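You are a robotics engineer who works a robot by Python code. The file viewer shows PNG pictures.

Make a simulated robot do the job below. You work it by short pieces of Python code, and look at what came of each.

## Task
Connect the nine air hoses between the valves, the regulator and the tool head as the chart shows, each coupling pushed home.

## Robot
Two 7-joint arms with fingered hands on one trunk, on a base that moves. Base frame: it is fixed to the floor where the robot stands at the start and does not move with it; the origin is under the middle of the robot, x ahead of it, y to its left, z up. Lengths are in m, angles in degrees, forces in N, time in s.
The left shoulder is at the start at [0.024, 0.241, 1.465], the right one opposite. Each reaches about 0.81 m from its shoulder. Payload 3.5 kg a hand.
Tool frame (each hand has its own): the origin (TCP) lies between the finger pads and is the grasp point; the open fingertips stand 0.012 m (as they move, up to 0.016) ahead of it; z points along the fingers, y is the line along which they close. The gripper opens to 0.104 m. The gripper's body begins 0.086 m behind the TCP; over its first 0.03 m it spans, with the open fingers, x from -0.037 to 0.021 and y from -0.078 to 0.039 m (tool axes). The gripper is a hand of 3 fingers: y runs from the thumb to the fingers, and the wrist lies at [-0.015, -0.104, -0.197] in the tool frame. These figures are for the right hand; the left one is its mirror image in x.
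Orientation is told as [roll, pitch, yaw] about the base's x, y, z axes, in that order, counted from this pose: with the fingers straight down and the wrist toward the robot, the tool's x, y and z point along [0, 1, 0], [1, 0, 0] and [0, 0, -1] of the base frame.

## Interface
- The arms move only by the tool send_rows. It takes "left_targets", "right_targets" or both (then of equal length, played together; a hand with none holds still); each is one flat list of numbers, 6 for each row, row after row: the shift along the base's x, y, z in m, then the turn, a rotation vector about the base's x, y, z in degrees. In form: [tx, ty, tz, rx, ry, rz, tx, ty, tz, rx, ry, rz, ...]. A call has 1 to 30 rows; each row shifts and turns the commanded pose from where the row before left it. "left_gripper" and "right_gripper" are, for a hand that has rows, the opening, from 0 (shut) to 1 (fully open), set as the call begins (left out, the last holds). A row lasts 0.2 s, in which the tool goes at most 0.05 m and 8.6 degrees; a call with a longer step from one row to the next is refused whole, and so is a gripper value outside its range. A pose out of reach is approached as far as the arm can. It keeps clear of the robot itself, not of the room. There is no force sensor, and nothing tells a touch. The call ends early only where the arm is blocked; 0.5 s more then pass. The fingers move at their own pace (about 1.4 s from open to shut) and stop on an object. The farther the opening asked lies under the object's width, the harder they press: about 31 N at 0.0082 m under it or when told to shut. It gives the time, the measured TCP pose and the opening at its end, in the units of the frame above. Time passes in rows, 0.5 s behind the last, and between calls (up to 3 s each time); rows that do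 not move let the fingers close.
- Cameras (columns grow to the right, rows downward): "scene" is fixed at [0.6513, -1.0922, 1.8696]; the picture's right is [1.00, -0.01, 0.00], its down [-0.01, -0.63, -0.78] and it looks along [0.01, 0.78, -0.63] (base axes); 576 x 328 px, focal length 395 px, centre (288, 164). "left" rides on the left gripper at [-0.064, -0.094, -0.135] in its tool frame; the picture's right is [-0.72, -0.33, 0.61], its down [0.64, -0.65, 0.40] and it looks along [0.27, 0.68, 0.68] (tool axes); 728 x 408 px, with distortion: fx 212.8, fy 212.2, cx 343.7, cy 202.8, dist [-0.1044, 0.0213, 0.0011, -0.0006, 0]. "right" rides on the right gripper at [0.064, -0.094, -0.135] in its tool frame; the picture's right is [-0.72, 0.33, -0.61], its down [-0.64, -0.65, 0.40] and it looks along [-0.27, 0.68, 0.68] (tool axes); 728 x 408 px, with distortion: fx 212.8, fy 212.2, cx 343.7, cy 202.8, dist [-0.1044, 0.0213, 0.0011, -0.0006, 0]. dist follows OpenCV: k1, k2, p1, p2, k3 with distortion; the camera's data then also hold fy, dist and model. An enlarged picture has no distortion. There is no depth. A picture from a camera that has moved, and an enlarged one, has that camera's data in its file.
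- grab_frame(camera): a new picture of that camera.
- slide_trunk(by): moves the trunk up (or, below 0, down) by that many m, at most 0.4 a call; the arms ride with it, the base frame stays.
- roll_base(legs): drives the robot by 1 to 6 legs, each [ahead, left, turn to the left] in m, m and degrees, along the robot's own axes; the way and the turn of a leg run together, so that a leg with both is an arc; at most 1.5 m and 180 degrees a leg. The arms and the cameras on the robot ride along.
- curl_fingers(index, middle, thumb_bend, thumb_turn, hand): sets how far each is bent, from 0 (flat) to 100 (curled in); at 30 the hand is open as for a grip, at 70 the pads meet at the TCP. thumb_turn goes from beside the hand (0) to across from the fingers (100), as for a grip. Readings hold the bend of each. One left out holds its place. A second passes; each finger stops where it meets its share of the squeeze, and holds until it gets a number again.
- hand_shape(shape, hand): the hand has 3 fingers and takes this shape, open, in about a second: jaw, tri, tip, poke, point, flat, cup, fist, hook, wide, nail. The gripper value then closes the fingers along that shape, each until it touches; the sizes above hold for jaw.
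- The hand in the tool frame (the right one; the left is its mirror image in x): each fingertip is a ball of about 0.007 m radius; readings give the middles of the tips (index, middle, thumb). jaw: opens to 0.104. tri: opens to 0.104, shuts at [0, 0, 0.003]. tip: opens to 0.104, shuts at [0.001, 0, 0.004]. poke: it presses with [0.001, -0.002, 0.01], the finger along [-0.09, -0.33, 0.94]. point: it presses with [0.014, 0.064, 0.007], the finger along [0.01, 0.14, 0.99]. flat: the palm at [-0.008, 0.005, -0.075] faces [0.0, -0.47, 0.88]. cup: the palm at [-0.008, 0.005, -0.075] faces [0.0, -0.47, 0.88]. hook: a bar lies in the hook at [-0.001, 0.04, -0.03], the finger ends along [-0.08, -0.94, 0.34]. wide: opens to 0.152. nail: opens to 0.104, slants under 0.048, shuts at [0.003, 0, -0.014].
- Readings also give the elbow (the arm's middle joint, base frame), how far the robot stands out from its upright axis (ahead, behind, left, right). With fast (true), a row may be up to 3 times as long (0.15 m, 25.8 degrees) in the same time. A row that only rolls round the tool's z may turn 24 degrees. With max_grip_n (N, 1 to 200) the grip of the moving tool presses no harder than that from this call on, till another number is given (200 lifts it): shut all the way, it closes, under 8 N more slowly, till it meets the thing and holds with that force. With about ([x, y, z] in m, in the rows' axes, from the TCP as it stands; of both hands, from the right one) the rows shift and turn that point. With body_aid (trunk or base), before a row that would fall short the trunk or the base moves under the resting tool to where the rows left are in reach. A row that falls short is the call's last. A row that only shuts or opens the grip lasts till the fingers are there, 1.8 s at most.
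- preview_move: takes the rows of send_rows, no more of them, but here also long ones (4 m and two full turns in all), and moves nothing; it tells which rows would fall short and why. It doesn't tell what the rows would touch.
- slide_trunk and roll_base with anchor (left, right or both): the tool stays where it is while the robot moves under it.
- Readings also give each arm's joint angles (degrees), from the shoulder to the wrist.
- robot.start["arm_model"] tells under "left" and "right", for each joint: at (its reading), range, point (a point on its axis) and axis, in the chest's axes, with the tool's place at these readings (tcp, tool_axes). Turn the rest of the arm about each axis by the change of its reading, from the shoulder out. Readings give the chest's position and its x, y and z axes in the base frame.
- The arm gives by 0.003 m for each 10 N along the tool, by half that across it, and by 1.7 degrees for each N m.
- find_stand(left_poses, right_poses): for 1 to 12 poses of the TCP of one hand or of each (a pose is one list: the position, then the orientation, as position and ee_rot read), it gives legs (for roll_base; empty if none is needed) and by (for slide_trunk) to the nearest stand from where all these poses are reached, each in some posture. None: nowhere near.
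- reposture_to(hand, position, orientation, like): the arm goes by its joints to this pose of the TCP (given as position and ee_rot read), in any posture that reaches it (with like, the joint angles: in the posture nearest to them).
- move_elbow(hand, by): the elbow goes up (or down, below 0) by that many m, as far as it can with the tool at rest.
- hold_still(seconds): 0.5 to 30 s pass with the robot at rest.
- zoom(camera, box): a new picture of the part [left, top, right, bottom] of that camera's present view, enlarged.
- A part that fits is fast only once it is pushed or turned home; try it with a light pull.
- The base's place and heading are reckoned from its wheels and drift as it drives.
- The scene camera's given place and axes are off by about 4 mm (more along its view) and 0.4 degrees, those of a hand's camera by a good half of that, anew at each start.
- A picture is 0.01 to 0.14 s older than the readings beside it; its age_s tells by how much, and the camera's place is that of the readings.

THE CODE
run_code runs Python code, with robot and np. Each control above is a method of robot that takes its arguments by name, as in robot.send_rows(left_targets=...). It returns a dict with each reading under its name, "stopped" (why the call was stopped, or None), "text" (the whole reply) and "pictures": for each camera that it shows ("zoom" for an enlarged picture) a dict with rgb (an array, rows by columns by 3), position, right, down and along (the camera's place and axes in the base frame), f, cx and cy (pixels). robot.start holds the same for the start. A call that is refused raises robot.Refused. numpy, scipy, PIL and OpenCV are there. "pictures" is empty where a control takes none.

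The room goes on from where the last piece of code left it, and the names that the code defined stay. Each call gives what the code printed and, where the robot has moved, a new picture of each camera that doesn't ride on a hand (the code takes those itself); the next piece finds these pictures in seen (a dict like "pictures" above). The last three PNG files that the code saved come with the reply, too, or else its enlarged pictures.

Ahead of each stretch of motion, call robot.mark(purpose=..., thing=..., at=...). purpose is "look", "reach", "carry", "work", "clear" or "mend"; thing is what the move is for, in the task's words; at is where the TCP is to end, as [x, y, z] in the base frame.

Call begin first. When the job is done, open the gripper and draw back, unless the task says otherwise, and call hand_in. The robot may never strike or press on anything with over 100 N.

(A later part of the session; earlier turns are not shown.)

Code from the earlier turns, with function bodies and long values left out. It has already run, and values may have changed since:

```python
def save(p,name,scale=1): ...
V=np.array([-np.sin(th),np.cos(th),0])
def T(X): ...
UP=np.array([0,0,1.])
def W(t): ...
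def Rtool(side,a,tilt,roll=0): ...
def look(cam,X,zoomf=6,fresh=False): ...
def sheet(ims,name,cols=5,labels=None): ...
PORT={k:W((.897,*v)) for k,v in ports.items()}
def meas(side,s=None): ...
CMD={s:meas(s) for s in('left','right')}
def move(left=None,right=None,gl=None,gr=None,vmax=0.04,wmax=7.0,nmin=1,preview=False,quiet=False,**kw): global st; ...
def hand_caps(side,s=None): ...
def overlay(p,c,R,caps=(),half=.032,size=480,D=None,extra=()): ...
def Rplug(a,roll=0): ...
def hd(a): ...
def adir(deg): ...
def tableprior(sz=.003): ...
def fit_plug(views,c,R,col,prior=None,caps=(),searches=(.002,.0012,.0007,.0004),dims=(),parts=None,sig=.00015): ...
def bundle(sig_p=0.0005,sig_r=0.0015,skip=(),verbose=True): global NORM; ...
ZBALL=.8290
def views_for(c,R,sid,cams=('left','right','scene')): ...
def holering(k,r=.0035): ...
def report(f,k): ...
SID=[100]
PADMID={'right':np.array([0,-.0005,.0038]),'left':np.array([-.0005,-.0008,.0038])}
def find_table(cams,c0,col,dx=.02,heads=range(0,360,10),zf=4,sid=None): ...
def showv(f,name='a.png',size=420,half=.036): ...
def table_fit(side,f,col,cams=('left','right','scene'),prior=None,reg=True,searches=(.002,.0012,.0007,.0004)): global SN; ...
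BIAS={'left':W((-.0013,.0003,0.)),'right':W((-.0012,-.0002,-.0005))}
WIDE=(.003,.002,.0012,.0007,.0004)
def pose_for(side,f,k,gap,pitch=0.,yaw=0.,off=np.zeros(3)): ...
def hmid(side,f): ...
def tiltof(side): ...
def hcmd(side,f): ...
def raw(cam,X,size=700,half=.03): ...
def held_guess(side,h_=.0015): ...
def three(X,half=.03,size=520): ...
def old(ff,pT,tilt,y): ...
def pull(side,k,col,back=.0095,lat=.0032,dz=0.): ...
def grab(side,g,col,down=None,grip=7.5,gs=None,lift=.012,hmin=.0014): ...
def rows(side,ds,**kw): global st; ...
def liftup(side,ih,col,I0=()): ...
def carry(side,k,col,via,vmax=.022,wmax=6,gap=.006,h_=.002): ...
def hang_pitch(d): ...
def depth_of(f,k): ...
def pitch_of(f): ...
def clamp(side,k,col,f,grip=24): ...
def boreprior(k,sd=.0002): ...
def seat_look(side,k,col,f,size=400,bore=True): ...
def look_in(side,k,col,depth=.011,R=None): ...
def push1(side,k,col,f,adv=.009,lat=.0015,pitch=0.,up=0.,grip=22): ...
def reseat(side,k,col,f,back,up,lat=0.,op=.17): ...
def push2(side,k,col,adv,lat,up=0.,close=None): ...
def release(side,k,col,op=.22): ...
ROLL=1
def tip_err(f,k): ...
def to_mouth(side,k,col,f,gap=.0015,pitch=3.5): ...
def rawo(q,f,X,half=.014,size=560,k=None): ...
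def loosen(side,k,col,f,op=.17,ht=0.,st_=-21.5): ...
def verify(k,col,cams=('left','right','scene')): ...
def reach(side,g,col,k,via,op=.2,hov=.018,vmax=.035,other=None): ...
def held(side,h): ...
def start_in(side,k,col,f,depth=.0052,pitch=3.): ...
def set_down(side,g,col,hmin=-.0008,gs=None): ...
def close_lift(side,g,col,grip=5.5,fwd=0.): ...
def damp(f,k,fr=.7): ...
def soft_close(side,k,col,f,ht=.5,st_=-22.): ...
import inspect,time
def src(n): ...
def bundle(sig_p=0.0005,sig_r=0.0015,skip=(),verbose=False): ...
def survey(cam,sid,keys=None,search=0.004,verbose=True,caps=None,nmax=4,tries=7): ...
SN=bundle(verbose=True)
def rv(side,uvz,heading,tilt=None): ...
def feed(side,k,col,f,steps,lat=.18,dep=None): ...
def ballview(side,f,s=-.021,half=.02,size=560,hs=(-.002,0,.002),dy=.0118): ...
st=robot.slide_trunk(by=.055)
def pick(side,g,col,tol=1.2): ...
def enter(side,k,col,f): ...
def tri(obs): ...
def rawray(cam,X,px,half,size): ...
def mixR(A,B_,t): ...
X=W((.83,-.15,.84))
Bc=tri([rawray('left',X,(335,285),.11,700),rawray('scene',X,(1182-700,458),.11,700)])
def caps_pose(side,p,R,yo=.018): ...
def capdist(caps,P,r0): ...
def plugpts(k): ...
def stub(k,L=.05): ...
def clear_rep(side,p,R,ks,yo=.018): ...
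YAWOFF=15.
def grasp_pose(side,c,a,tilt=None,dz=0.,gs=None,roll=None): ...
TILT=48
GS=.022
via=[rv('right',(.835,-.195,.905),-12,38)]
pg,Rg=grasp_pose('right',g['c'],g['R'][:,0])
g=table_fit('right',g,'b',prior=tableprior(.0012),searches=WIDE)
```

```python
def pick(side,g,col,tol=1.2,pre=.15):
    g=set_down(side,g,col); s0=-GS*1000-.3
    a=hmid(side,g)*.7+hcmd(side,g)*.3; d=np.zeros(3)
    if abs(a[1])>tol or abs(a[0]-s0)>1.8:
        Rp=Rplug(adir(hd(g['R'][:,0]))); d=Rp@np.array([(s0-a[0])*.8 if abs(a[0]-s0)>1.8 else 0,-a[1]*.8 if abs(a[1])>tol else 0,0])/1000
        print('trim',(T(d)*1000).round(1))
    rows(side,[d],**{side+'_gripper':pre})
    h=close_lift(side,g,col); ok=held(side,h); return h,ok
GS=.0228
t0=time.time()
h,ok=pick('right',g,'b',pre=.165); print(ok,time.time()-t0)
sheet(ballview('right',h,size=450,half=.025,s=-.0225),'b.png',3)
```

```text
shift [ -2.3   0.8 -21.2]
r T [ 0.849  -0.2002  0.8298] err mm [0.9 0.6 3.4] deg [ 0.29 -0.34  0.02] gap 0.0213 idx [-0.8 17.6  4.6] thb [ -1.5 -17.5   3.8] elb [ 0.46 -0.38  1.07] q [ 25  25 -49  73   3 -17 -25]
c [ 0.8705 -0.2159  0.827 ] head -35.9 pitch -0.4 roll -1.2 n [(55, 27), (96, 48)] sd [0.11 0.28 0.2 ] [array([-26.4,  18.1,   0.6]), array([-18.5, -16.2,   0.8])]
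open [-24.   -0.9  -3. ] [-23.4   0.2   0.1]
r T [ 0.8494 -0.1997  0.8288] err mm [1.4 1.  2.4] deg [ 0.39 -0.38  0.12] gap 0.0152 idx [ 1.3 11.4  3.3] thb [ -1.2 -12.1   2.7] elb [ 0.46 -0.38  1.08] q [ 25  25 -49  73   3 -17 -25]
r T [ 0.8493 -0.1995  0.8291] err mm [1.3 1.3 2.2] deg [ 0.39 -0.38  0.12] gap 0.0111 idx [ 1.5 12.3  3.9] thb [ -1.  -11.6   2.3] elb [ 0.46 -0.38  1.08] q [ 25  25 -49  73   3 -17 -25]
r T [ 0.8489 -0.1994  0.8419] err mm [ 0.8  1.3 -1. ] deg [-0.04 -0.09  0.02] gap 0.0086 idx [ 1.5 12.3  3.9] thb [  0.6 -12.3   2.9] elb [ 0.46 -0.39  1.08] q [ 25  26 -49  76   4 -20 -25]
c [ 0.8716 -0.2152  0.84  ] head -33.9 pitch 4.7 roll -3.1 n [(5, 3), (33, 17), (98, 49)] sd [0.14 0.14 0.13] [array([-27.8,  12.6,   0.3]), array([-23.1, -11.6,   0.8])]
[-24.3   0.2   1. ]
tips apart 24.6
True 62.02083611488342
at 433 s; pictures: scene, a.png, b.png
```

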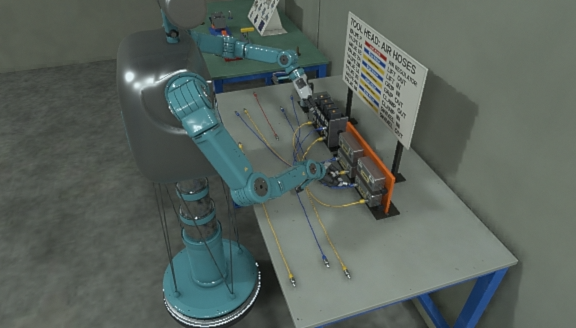

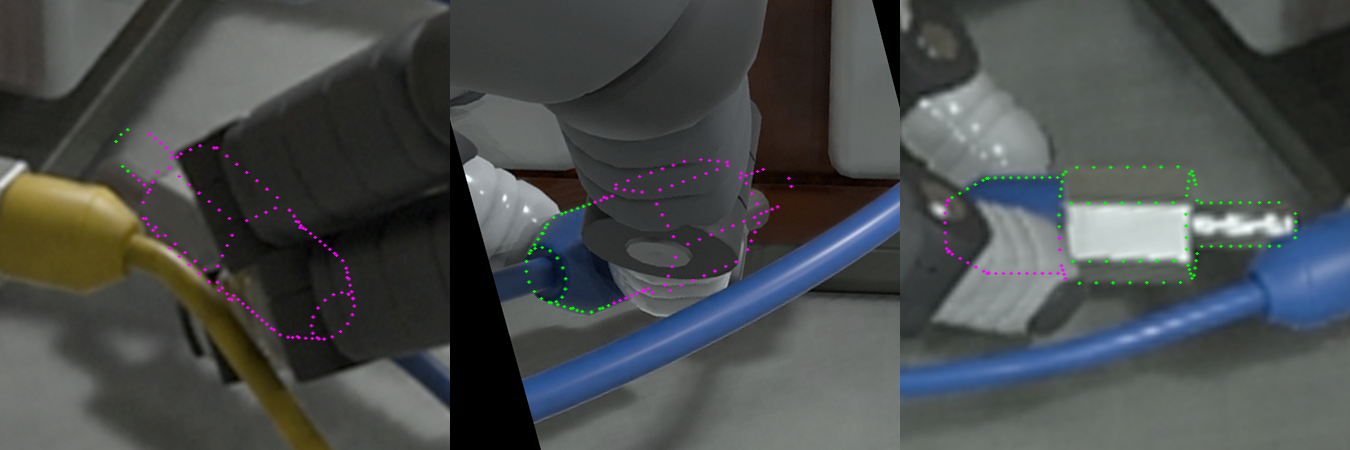

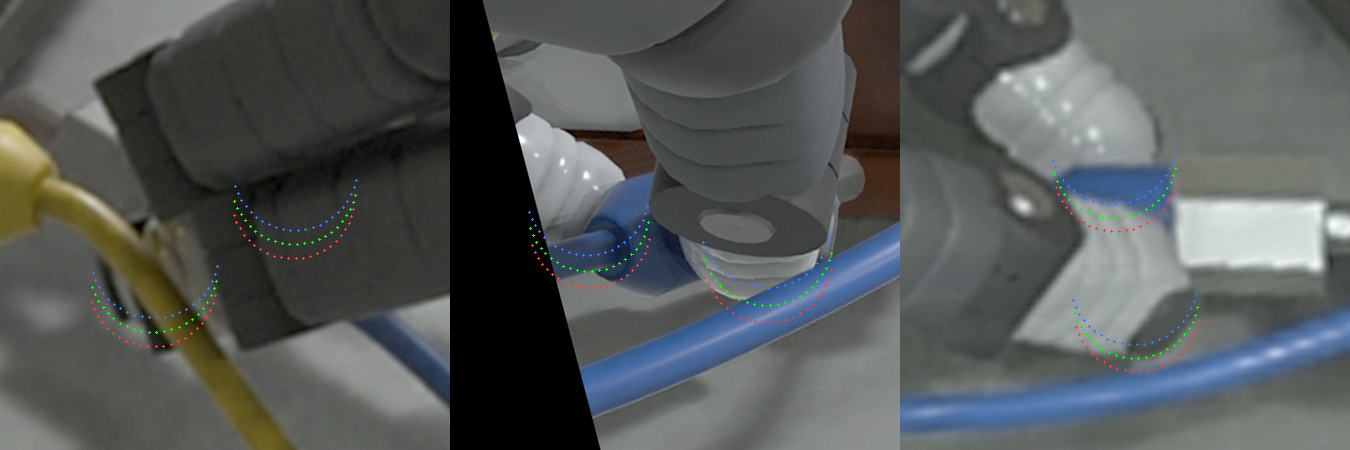

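```python
t0=time.time(); k='GRIP_IN'; YAWOFF=0.; GS=.0215
t1,pred=pose_for('right',h,k,.007,pitch=3); pc,Rc=CMD['right']
wp=[(pc+UP*.02-V*.003,Rc),(pc+UP*.05-NORM*.008+V*.004,mixR(Rc,t1[1],.25)),(t1[0]-NORM*.012-UP*.008,mixR(Rc,t1[1],.92)),t1]
robot.mark(purpose='carry',thing='blue hose coupling to GRIP IN',at=[float(x) for x in t1[0]])
r=move(right=wp,preview=True,vmax=.009,wmax=3.5)
if 'every row' in r['text']:
    move(right=wp,vmax=.009,wmax=3.5)
    f=seat_look('right',k,'b',dict(c=pred[0],R=pred[1]),bore=False); print(held('right',None),time.time()-t0)
```

```text
14 rows; every row is in reach
right fingertips at the last pose, as now bent (base frame): [[0.857, 0.099, 0.936], [0.832, 0.07, 0.985], [0.868, 0.078, 0.938]]
r T [ 0.8475 -0.1723  0.9402] err mm [ 0.7 -1.2  0.1] deg [ 0.04  0.07 -0.24] gap 0.0076 idx [ 1.5 12.3  3.9] thb [ -0.4 -11.3   3. ] elb [ 0.59 -0.43  1.29] q [  88   36 -132   84   61   12  -35]
GRIP_IN: tip gap 7.2 lateral 1.91 up -0.90 (sd 0.19 0.10) yaw 3.5 pitch 1.0 n [(76, 41), (39, 17), (48, 30)]
[-23.   -1.1   1.8] [-24.6  -0.9   2.2]
nail offset (x,z) -2.0 -0.4 score 440 -> pad s -25.6 h 3.1
tips apart 23.7
True 32.93076705932617
at 436 s; pictures: scene, a.png
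```

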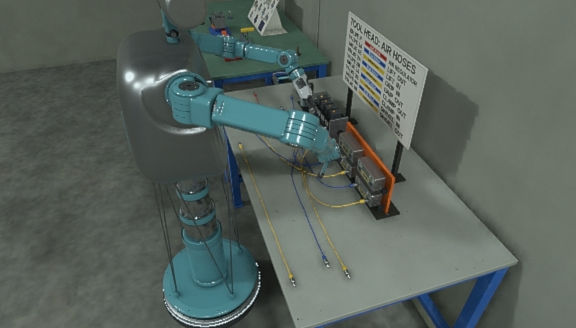

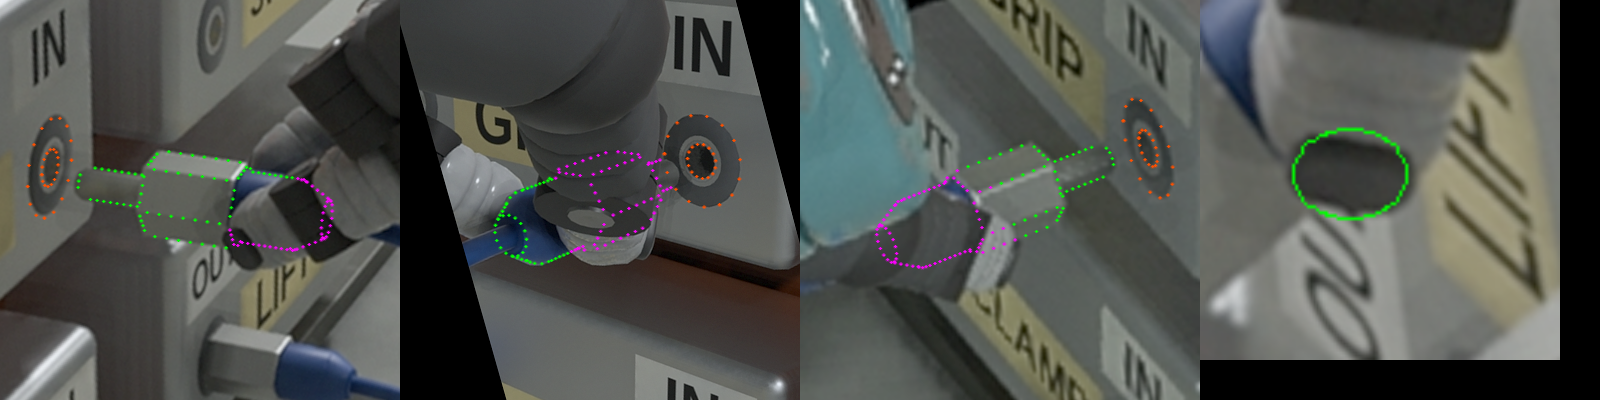

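```python
def enter(side,k,col,f):
    f=to_mouth(side,k,col,f,gap=.0012,pitch=3); e=tip_err(f,k); print('err',e)
    if np.hypot(e[1],e[2])>1.9 or not held(side,None): print('HOLD'); f['bad']=1; return f
    # allow for the lag of the hand behind its aim
    lag=(T(meas(side)[0]-CMD[side][0])[0]-T(BIAS[side])[0])
    print('lead %.1f'%(lag*1000))
    f=start_in(side,k,col,damp(f,k,.75),depth=.0027+np.clip(lag-.001,-.001,.0008),pitch=3); d=depth_of(f,k)
    for _ in range(2):
        if .0003<d<.0026 and held(side,None):
            rows(side,[NORM*min(.0031-d,.0013)]); f=seat_look(side,k,col,dict(c=f['c']+NORM*min(.003-d,.001),R=f['R'])); d=depth_of(f,k)
    return f
t0=time.time()
f=enter('right',k,'b',f); print(depth_of(f,k),held('right',None),time.time()-t0)
```

```text
r T [ 0.8534 -0.172   0.9392] err mm [ 0.8 -1.4 -0.3] deg [-0.09 -0.04 -0.11] gap 0.0076 idx [ 1.5 12.3  3.9] thb [ -0.4 -11.3   3. ] elb [ 0.57 -0.45  1.25] q [  78   40 -116   85   63    3  -46]
GRIP_IN: tip gap 1.5 lateral 0.80 up -0.22 (sd 0.16 0.10) yaw 1.8 pitch 2.8 n [(73, 26), (40, 11), (59, 36)]
[-23.8  -2.    1.4] [-24.2  -0.5   2.3]
nail offset (x,z) -2.0 -0.4 score 436 -> pad s -24.7 h 2.7
err [ 1.5405  0.7986 -0.2198]
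tips apart 23.7
lead 0.8
r T [ 0.8575 -0.1695  0.9406] err mm [0.9 0.5 0.8] deg [ 0.07 -0.43 -0.12] gap 0.0075 idx [ 1.5 12.3  3.9] thb [ -0.4 -11.3   3. ] elb [ 0.56 -0.45  1.23] q [  72   41 -107   85   62   -1  -49]
GRIP_IN: tip gap -1.5 lateral -0.03 up 0.49 (sd 0.12 0.09) yaw -0.1 pitch 3.9 n [(67, 29), (40, 17), (55, 33)]
[-22.6   0.9   2.8] [-23.3  -0.3   2.5]
nail offset (x,z) -1.6 -0.8 score 417 -> pad s -24.0 h 4.1
tips apart 23.7
r T [ 0.8595 -0.1689  0.9393] err mm [ 1.6  1.  -0.5] deg [ 0.17 -0.42 -0.12] gap 0.0066 idx [ 1.5 12.3  3.9] thb [  1.4 -10.4   3.1] elb [ 0.56 -0.45  1.23] q [  73   41 -108   85   62   -1  -49]
GRIP_IN: tip gap -1.7 lateral -0.06 up 0.46 (sd 0.12 0.09) yaw -0.0 pitch 4.9 n [(64, 25), (34, 17), (55, 35)]
[-20.9   3.    2.2] [-22.1  -0.2   3.1]
nail offset (x,z) -1.6 -2.6 score 429 -> pad s -23.5 h 4.7
tips apart 22.7
r T [ 0.859  -0.1709  0.9395] err mm [-0.2 -0.9 -0.3] deg [ 0.07 -0.43 -0.12] gap 0.0058 idx [ 0.7 11.   4.5] thb [ -0.4 -11.3   3.5] elb [ 0.56 -0.45  1.24] q [  73   41 -108   84   62   -1  -49]
GRIP_IN: tip gap 0.8 lateral -0.00 up 0.02 (sd 0.13 0.09) yaw 1.5 pitch 3.7 n [(55, 13), (50, 27), (48, 26)]
[-18.3  -0.5   2.3] [-18.3   0.6   2.6]
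nail offset (x,z) -2.0 0.2 score 426 -> pad s -18.7 h 2.7
tips apart 22.3
-0.0007820299080571642 True 92.7936999797821
at 439 s; pictures: scene, a.png
```

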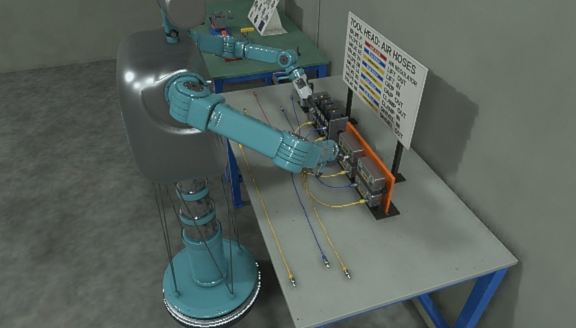

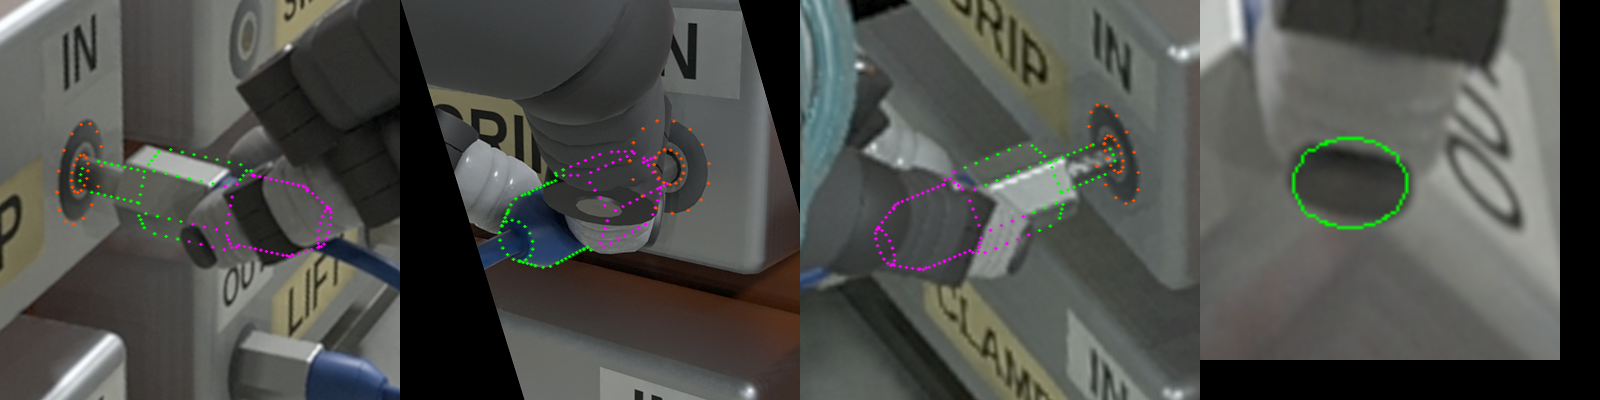

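```python
def fit_multi(vs,c,R,col,caps,prior,searches):
    t0=time.time(); best=fit_plug(vs,c,R,col,caps=caps,prior=prior,searches=searches); sc=lambda f:sum(b for a,b in f['n'])
    f0=best
    for ds in(-.003,-.0015,.0015,.003,.0045):
        for base_ in((f0['c'],f0['R']),):
            try: f=fit_plug(vs,base_[0]+base_[1][:,0]*ds,base_[1],col,caps=caps,prior=prior,searches=(.001,.0006,.0004))
            except Exception: continue
            if sc(f)>sc(best)+2: best=f
    return best
def measure(side,k,c,R,col,cams=('left','right','scene'),prior=None,name='a.png',size=420,searches=(.002,.0012,.0007,.0004),showit=True):
    global SN
    SID[0]+=1; sid='m%d'%SID[0]
    for cam in cams:
        if cam!='scene': survey(cam,sid,verbose=False)
    SN=bundle(verbose=False)
    vs=views_for(c,R,sid,cams); caps=hand_caps('right')+hand_caps('left')
    f=fit_multi(vs,c,R,col,caps,prior,searches); report(f,k); f['vs']=vs
    f['ims']=[overlay(q,f['c'],f['R'],caps,size=size,half=.036,extra=[holering(k),holering(k,.0094)]) for q in vs]
    if showit: sheet(f['ims'],name)
    return f
t0=time.time()
f=seat_look('right',k,'b',f); bundle(verbose=True); print(time.time()-t0)
sheet(ballview('right',f,size=450,half=.025,s=-.0215),'b.png',3)
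```

```text
GRIP_IN: tip gap -2.9 lateral -0.28 up 0.76 (sd 0.13 0.09) yaw -2.3 pitch 6.4 n [(65, 37), (46, 22), (57, 29)]
[-21.8  -2.5   3.5] [-21.9  -1.4   3.7]
nail offset (x,z) -2.0 0.0 score 436 -> pad s -23.5 h 4.2
left ['1A', '2A', '3A', '2B'] [ 0.13 -0.48 -0.01] [ 0.031  0.039 -0.005] rms 0.3
right ['SWIVEL_OUT'] [ 0.11  0.43 -0.3 ] [-0.045  0.002 -0.014] rms 0.1
30.514663696289062
at 439 s; pictures: a.png, b.png
```

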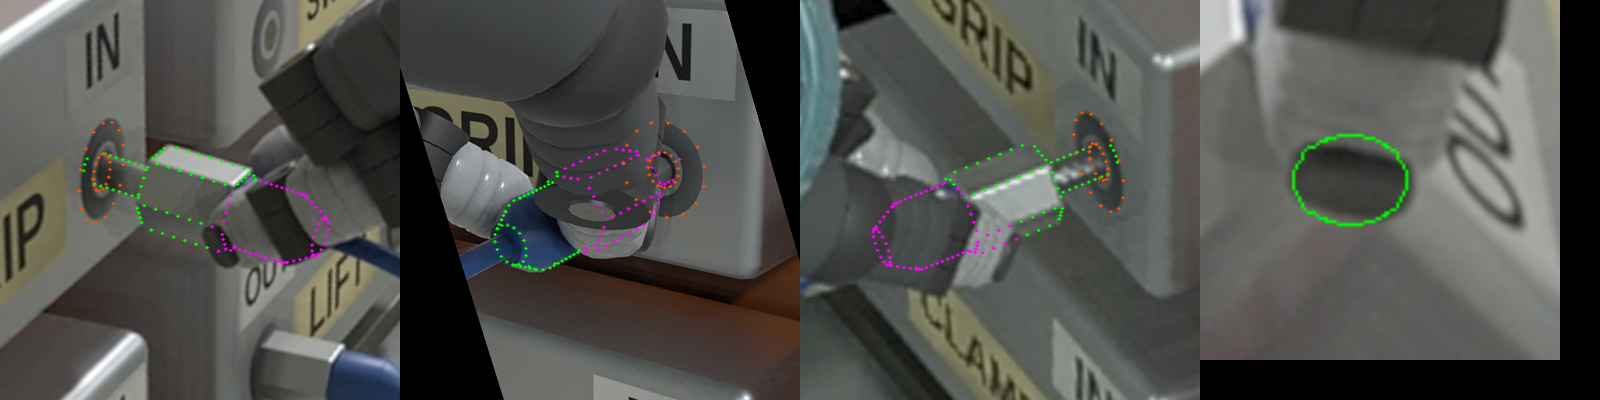

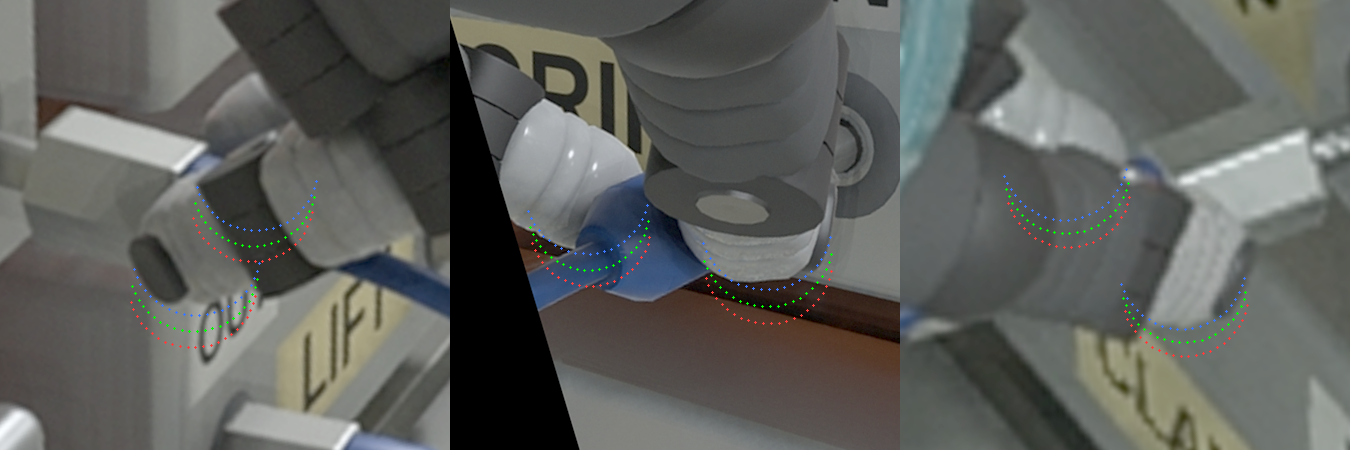

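```python
t0=time.time()
f=loosen('right',k,'b',f,ht=.5,op=.2); print(depth_of(f,k),f['nail'],time.time()-t0)
sheet(ballview('right',f,size=450,half=.025,s=-.0215,dy=.0175),'b.png',3)
```

```text
r T [ 0.863  -0.1705  0.9343] err mm [ 1.2 -0.6 -1.1] deg [-0.08 -0.15  0.13] gap 0.019 idx [ 0.3 17.8  3.8] thb [ -0.3 -18.3   2.7] elb [ 0.62 -0.37  1.32] q [  95   23 -147   72   42   20   10]
GRIP_IN: tip gap -2.7 lateral -0.27 up 0.58 (sd 0.14 0.10) yaw -2.4 pitch 10.4 n [(54, 36), (68, 50), (18, 5)]
[-18.9  -1.    0.5] [-20.6  -1.4   1.1]
nail offset (x,z) -2.0 -0.8 score 359 -> pad s -22.5 h 1.5
0.002719092222330491 [-22.5131  22.6897   1.4561] 34.609692096710205
at 442 s; pictures: scene, a.png, b.png
```

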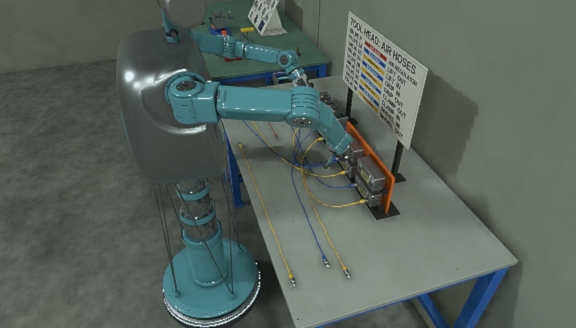

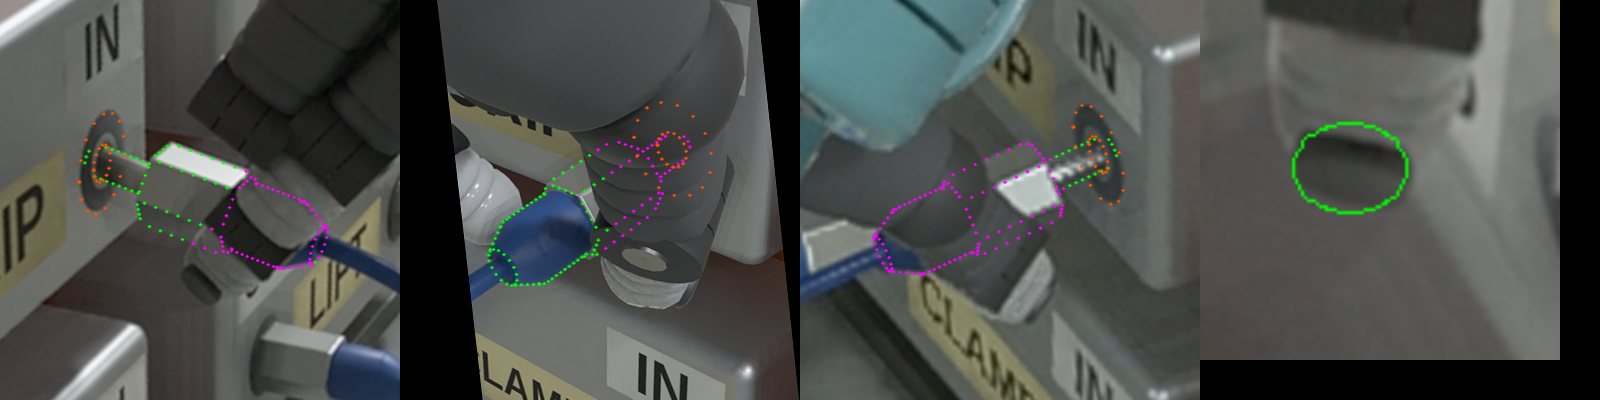

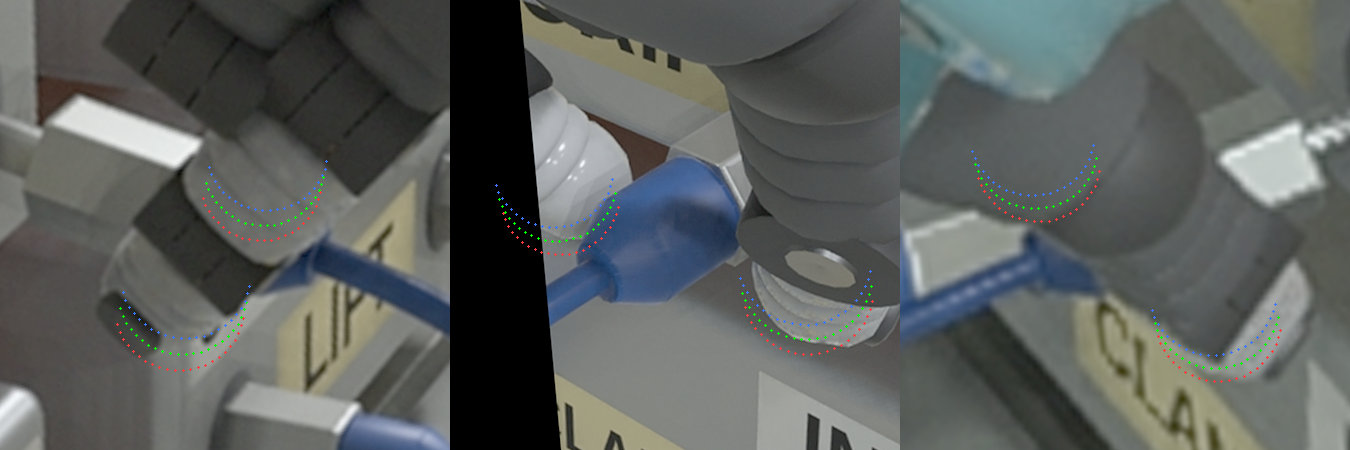

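```python
t0=time.time()
Rp=Rplug(f['R'][:,0])
rows('right',[Rp@np.array([-.0018,.0006,-.0002])],right_gripper=.165)
f=seat_look('right',k,'b',f); hh=.5*(f['nail'][2]-.5+hmid('right',f)[2]); print('h',hh)
if -.7<hh<1.2:
    rows('right',[np.zeros(3)]*3,right_gripper=0.,max_grip_n=6.5); f=seat_look('right',k,'b',f)
    sheet(ballview('right',f,size=450,half=.025,s=-.0215),'b.png',3)
else: sheet(ballview('right',f,size=450,half=.025,s=-.0215,dy=.016),'b.png',3)
print(time.time()-t0)
```

```text
r T [ 0.8609 -0.1687  0.9325] err mm [ 0.9  0.6 -2.4] deg [ 0.   -0.04  0.13] gap 0.016 idx [ 0.5 16.2  3.5] thb [  0.2 -16.5   3.3] elb [ 0.62 -0.38  1.32] q [  95   24 -145   73   39   18   12]
GRIP_IN: tip gap -2.6 lateral -0.19 up 0.64 (sd 0.14 0.10) yaw -2.3 pitch 10.3 n [(68, 47), (51, 39), (36, 14)]
[-21.4   0.7  -2.5] [-22.3  -0.8   0.7]
nail offset (x,z) -2.6 -1.8 score 378 -> pad s -24.4 h 1.0
h -0.9760344610500975
32.44422960281372
at 443 s; pictures: scene, a.png, b.png
```

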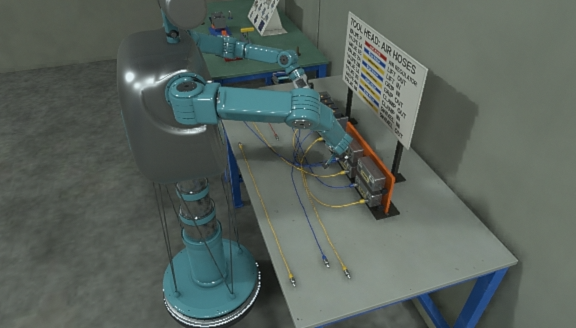

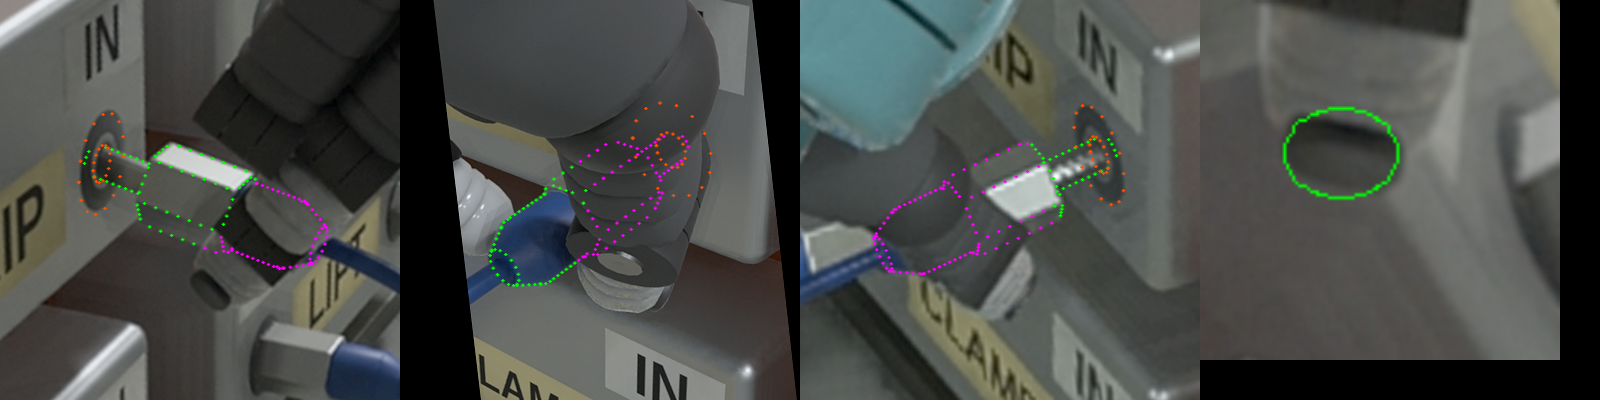

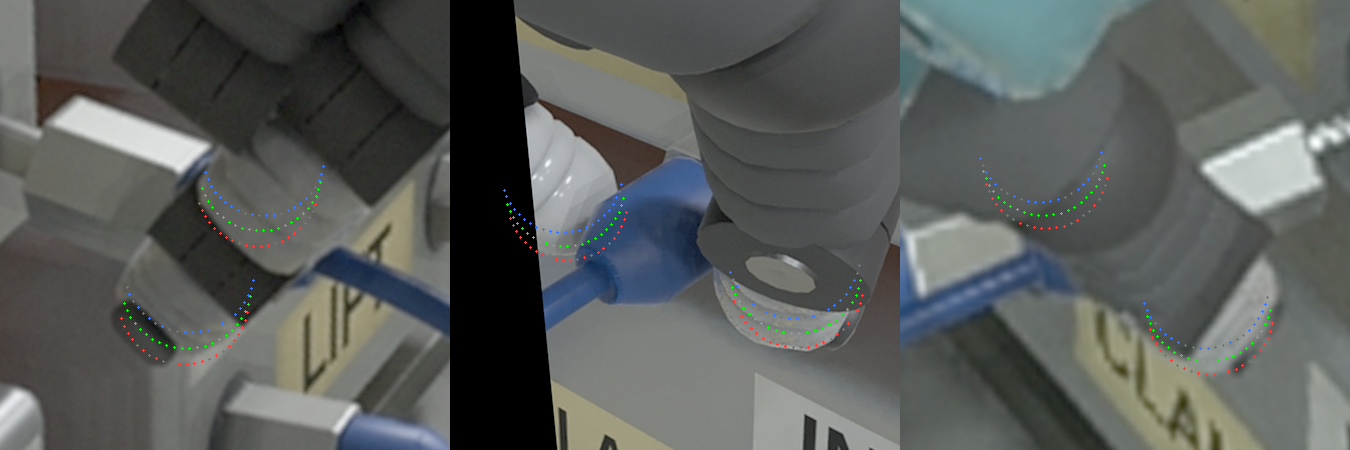

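```python
def seat_close(side,k,col,f,ht=.2,s0=-21.5,tries=3):
    for i in range(tries+1):
        a=hmid(side,f); d=np.array([s0-a[0],-a[1],ht-a[2]])
        ok=abs(d[0])<1.7 and abs(d[1])<1.6 and -.95<d[2]<.75
        if ok or i==tries: break
        d=np.where(np.abs(d)>np.array([1.,.9,.4]),d*np.array([.8,.7,.8]),0)
        rows(side,[Rplug(f['R'][:,0])@d/1000],**{side+'_gripper':.165}); f=seat_look(side,k,col,f)
    if not ok:
        print('SEAT OFF'); f['bad']=1; sheet(ballview(side,f,size=450,half=.025,s=-.0215,dy=.016),'b.png',3); return f
    rows(side,[np.zeros(3)]*3,**{side+'_gripper':0.},max_grip_n=6.5); f=seat_look(side,k,col,f)
    sheet(ballview(side,f,size=450,half=.025,s=-.0215),'b.png',3); return f
t0=time.time()
f=seat_close('right',k,'b',f,tries=2); print(time.time()-t0)
```

```text
r T [ 0.862  -0.1684  0.9358] err mm [ 2.4  0.8 -1.2] deg [ 0.02 -0.14  0.03] gap 0.0159 idx [ 0.5 16.2  3.5] thb [  0.2 -16.5   3.3] elb [ 0.62 -0.38  1.32] q [  96   24 -145   74   39   18   12]
GRIP_IN: tip gap -2.3 lateral -0.14 up 0.47 (sd 0.15 0.11) yaw -1.7 pitch 9.6 n [(57, 35), (54, 42), (24, 6)]
[-20.3   0.2   1.4] [-22.   -0.5   2.6]
nail offset (x,z) -2.0 -2.0 score 388 -> pad s -22.8 h 3.7
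r T [ 0.8617 -0.1698  0.9357] err mm [ 2.9 -0.6 -0.2] deg [ 0.02 -0.14  0.03] gap 0.0159 idx [ 0.5 16.2  3.5] thb [  0.2 -16.5   3.3] elb [ 0.62 -0.38  1.32] q [  95   25 -143   74   34   17   15]
GRIP_IN: tip gap -2.7 lateral -0.12 up 0.66 (sd 0.16 0.11) yaw -2.2 pitch 10.1 n [(56, 46), (56, 33), (25, 2)]
[-20.8  -0.1   0.3] [-23.3  -0.9   1.9]
nail offset (x,z) -0.6 -0.6 score 359 -> pad s -24.3 h 2.1
r T [ 0.8617 -0.1697  0.9358] err mm [ 2.8 -0.4 -0.1] deg [ 0.02 -0.14  0.03] gap 0.0074 idx [ 0.2 10.   3.7] thb [ -0.5 -13.1   2.8] elb [ 0.62 -0.38  1.32] q [  95   25 -143   74   35   17   15]
GRIP_IN: tip gap -1.8 lateral -0.23 up 0.45 (sd 0.15 0.11) yaw -1.0 pitch 10.6 n [(68, 34), (48, 35), (23, 7)]
[-19.9   0.9   0.9] [-22.5   0.    2.2]
nail offset (x,z) -0.2 -0.8 score 410 -> pad s -22.7 h 2.4
77.23775458335876
at 446 s; pictures: scene, a.png, b.png
```

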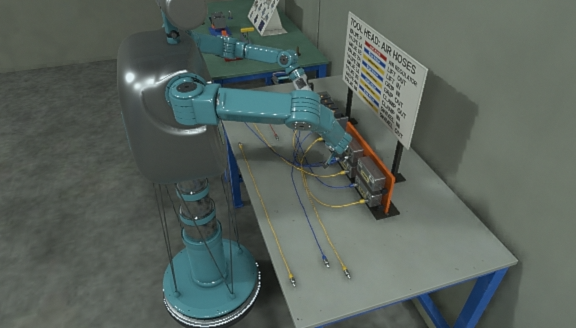

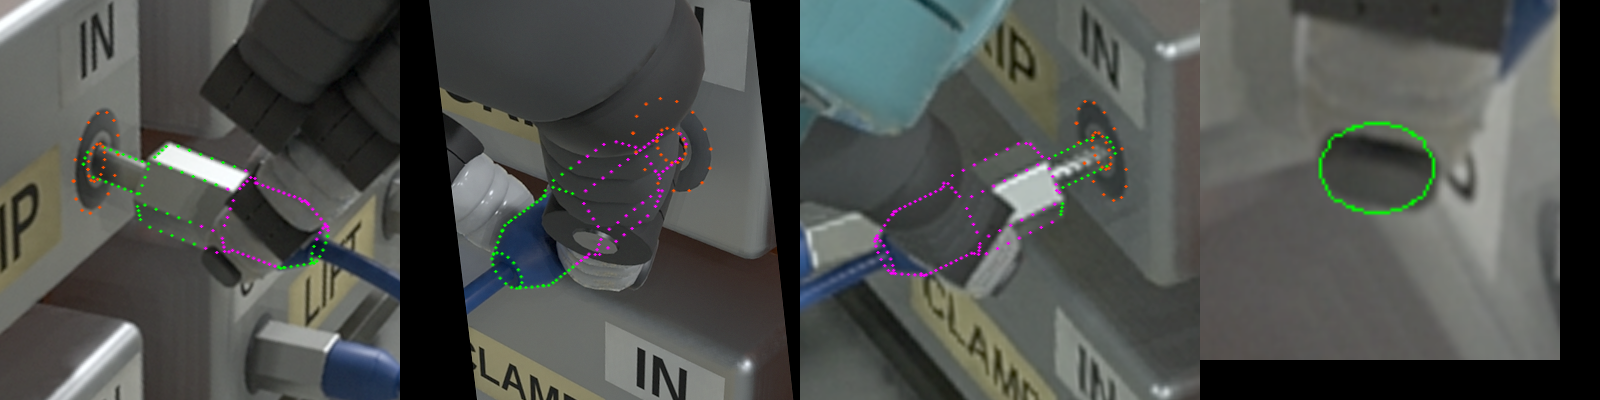

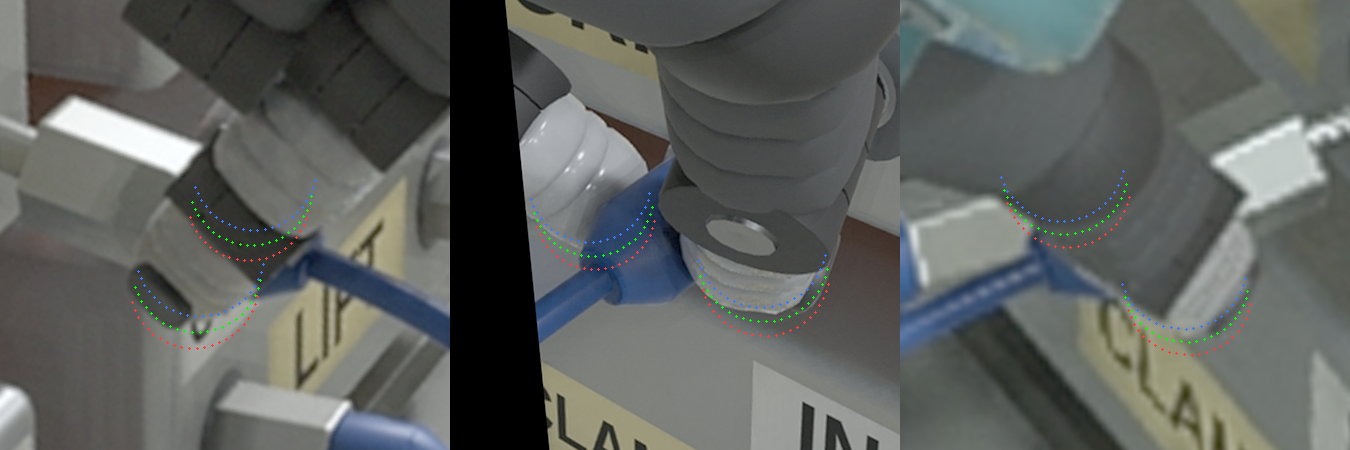

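```python
t0=time.time()
f['c']=f['c']+f['R'][:,0]*.0007
f=push1('right',k,'b',f,adv=.012,up=-.0008); print(depth_of(f,k),f['nail'],time.time()-t0)
sheet(ballview('right',f,size=420),'b.png',3)
```

```text
r T [ 0.8716 -0.1717  0.9427] err mm [ 0.4 -0.2  0.4] deg [-0.16 -0.2  -0.17] gap 0.0001 idx [1.9 5.3 4.3] thb [ 0.1 -6.3  3. ] elb [ 0.62 -0.36  1.3 ] q [  92   20 -142   58    9   33   48]
GRIP_IN: tip gap -2.7 lateral 0.02 up 0.38 (sd 0.29 0.17) yaw 2.4 pitch -0.8 n [(79, 16), (52, 2), (49, 3)]
[-11.9  -1.1   0.3] [-11.5  -0.7   1.3]
nail offset (x,z) -0.4 -0.4 score 439 -> pad s -12.4 h 1.9
0.002697340468602524 [-12.3994  11.2937   1.9069] 42.052908420562744
at 448 s; pictures: scene, a.png, b.png
```

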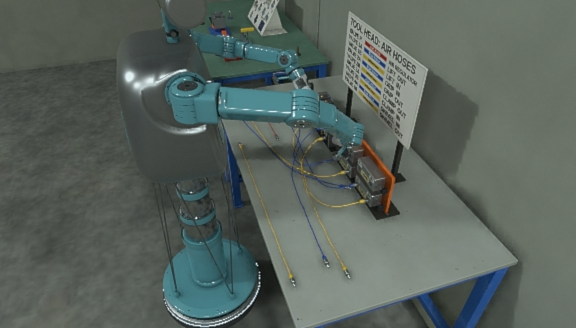

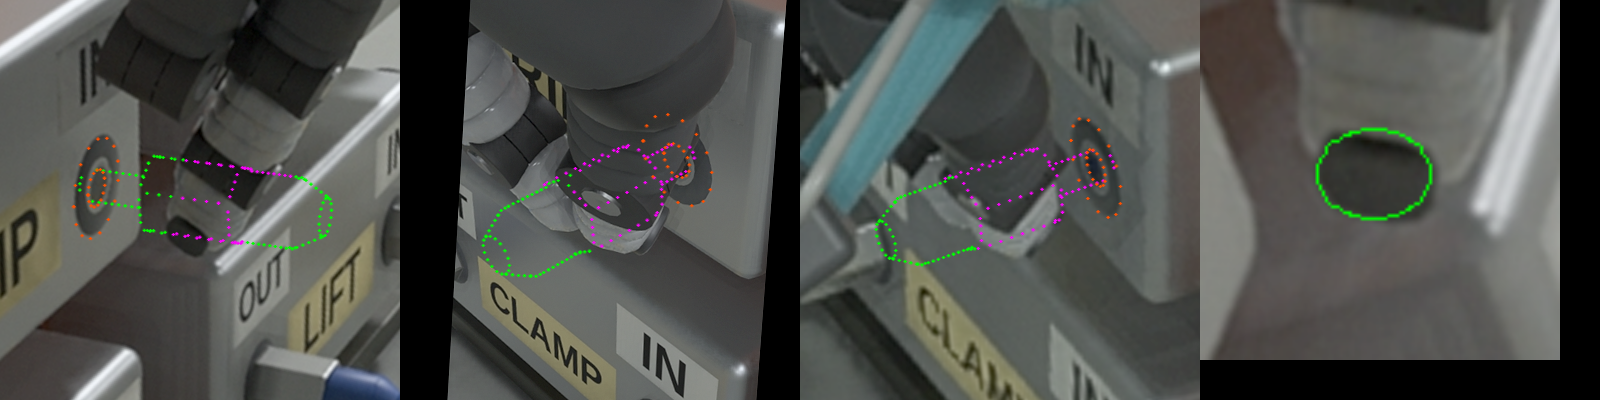

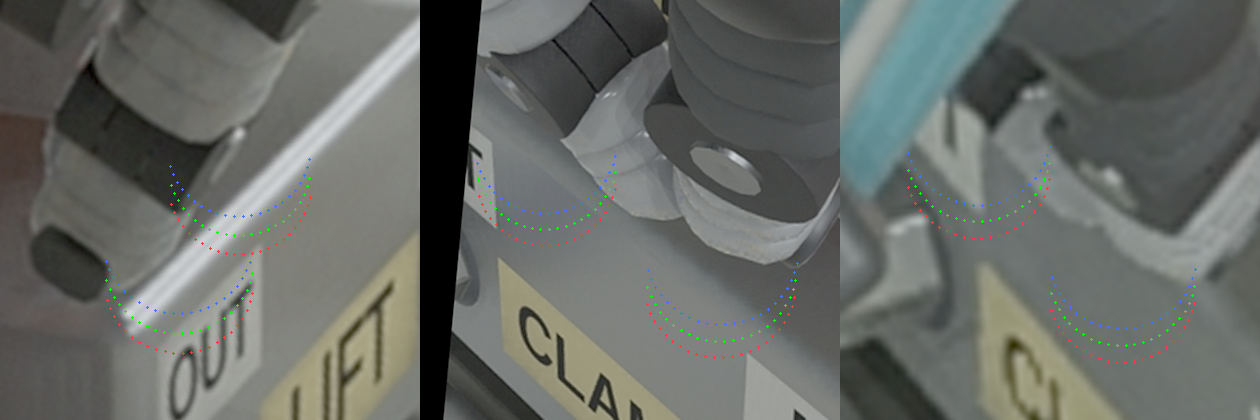

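```python
X=W((.83,-.16,.84))
sheet([raw('left',X,half=.11,size=700),raw('scene',X,half=.11,size=700)],'a.png',2)
p=look('right',X,1.7); save(p,'b.png',1.5)
```

```text
at 448 s; pictures: a.png, b.png
```

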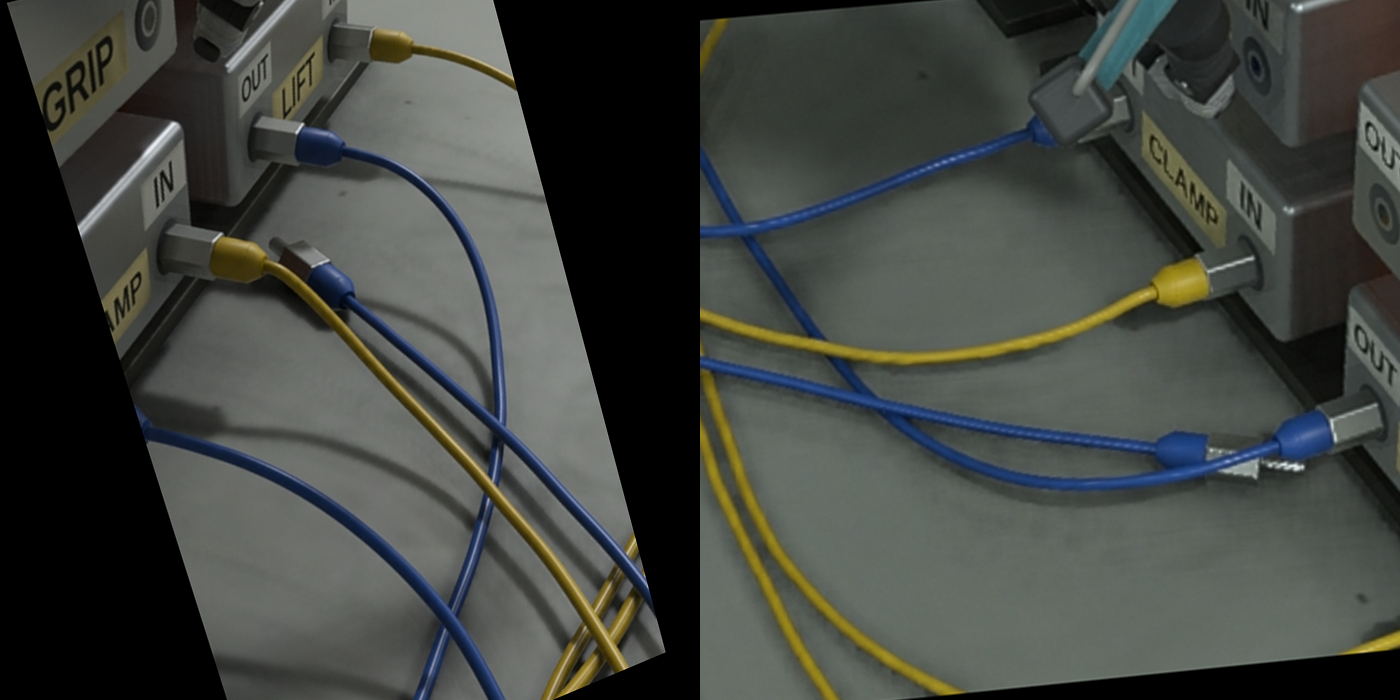

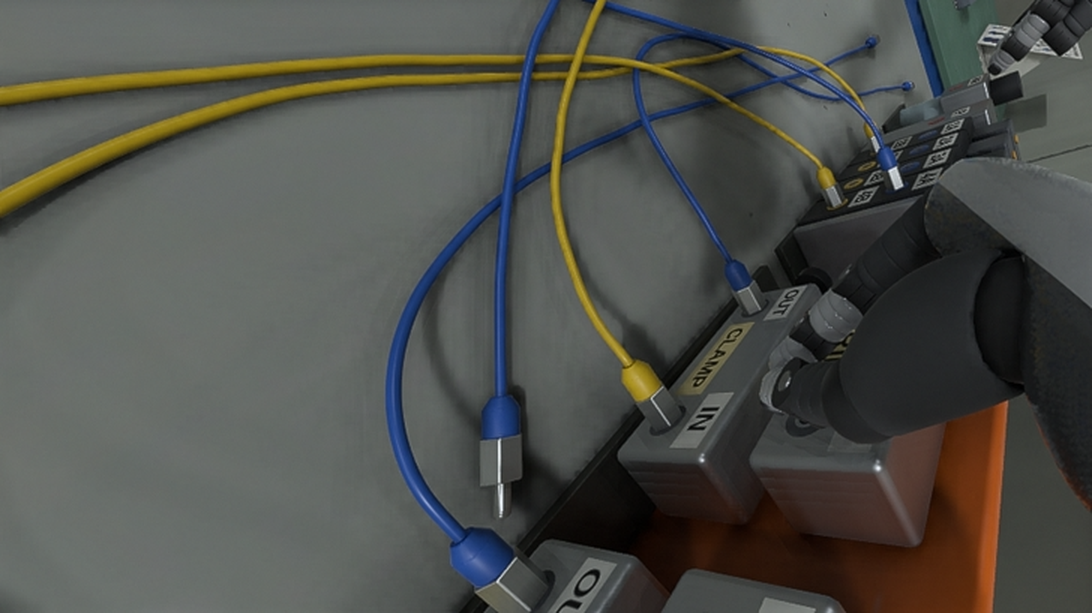

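```python
Bc=tri([rawray('left',X,(332,287),.11,700),rawray('scene',X,(1182-700,451),.11,700)]); print(T(Bc))
g=find_table(['left','scene','right'],Bc,'b',dx=.006,heads=list(range(-70,-9,10)),zf=6)
g=table_fit('right',g,'b',prior=tableprior(.0012)); showv(g,'a.png',size=450)
for tl in(36,44,50):
  for YAWOFF in(0,8,15):
    pg,Rg=grasp_pose('right',g['c'],g['R'][:,0],tilt=tl)
    print(tl,YAWOFF,clear_rep('right',pg,Rg,['CLAMP_IN','LIFT_OUT'],.017).replace('np.float64',''))
YAWOFF=0
```

```text
[ 0.8518 -0.2091  0.8284]
coarse 29.3 c [ 0.8721 -0.2232  0.8284] head -36.7 pitch -0.4 roll -0.5 n [(114, 48), (130, 24), (123, 93)] sd [0.03 0.05 0.07]
c [ 0.8712 -0.224   0.8277] head -37.1 pitch -0.0 roll -1.3 n [(112, 59), (128, 91), (128, 47)] sd [0.03 0.04 0.06] [array([-35.5,  44.8, 109.4]), array([-26.5,  37.4, 111. ])]
36 0 CLAMP_IN plug ((-6.0), 8) hose ((-10.9), 5) LIFT_OUT plug ((30.2), 0) hose ((9.3), 1) face 18
36 8 CLAMP_IN plug ((-4.9), 8) hose ((-11.4), 5) LIFT_OUT plug ((26.8), 1) hose ((4.4), 1) face 23
36 15 CLAMP_IN plug ((-2.2), 8) hose ((-11.4), 5) LIFT_OUT plug ((23.3), 1) hose ((0.1), 1) face 27
44 0 CLAMP_IN plug ((-7.4), 8) hose ((-7.1), 5) LIFT_OUT plug ((30.8), 0) hose ((11.4), 1) face 23
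44 8 CLAMP_IN plug ((-3.7), 8) hose ((-9.1), 5) LIFT_OUT plug ((28.8), 0) hose ((5.9), 1) face 25
44 15 CLAMP_IN plug ((0.4), 8) hose ((-11.3), 5) LIFT_OUT plug ((26.1), 1) hose ((1.1), 1) face 27
50 0 CLAMP_IN plug ((-6.8), 8) hose ((-6.1), 8) LIFT_OUT plug ((30.9), 0) hose ((12.9), 1) face 23
50 8 CLAMP_IN plug ((-1.8), 8) hose ((-6.6), 5) LIFT_OUT plug ((29.2), 0) hose ((7.1), 1) face 25
50 15 CLAMP_IN plug ((2.9), 8) hose ((-9.6), 5) LIFT_OUT plug ((27.4), 0) hose ((1.8), 1) face 27
at 448 s; pictures: a.png
```

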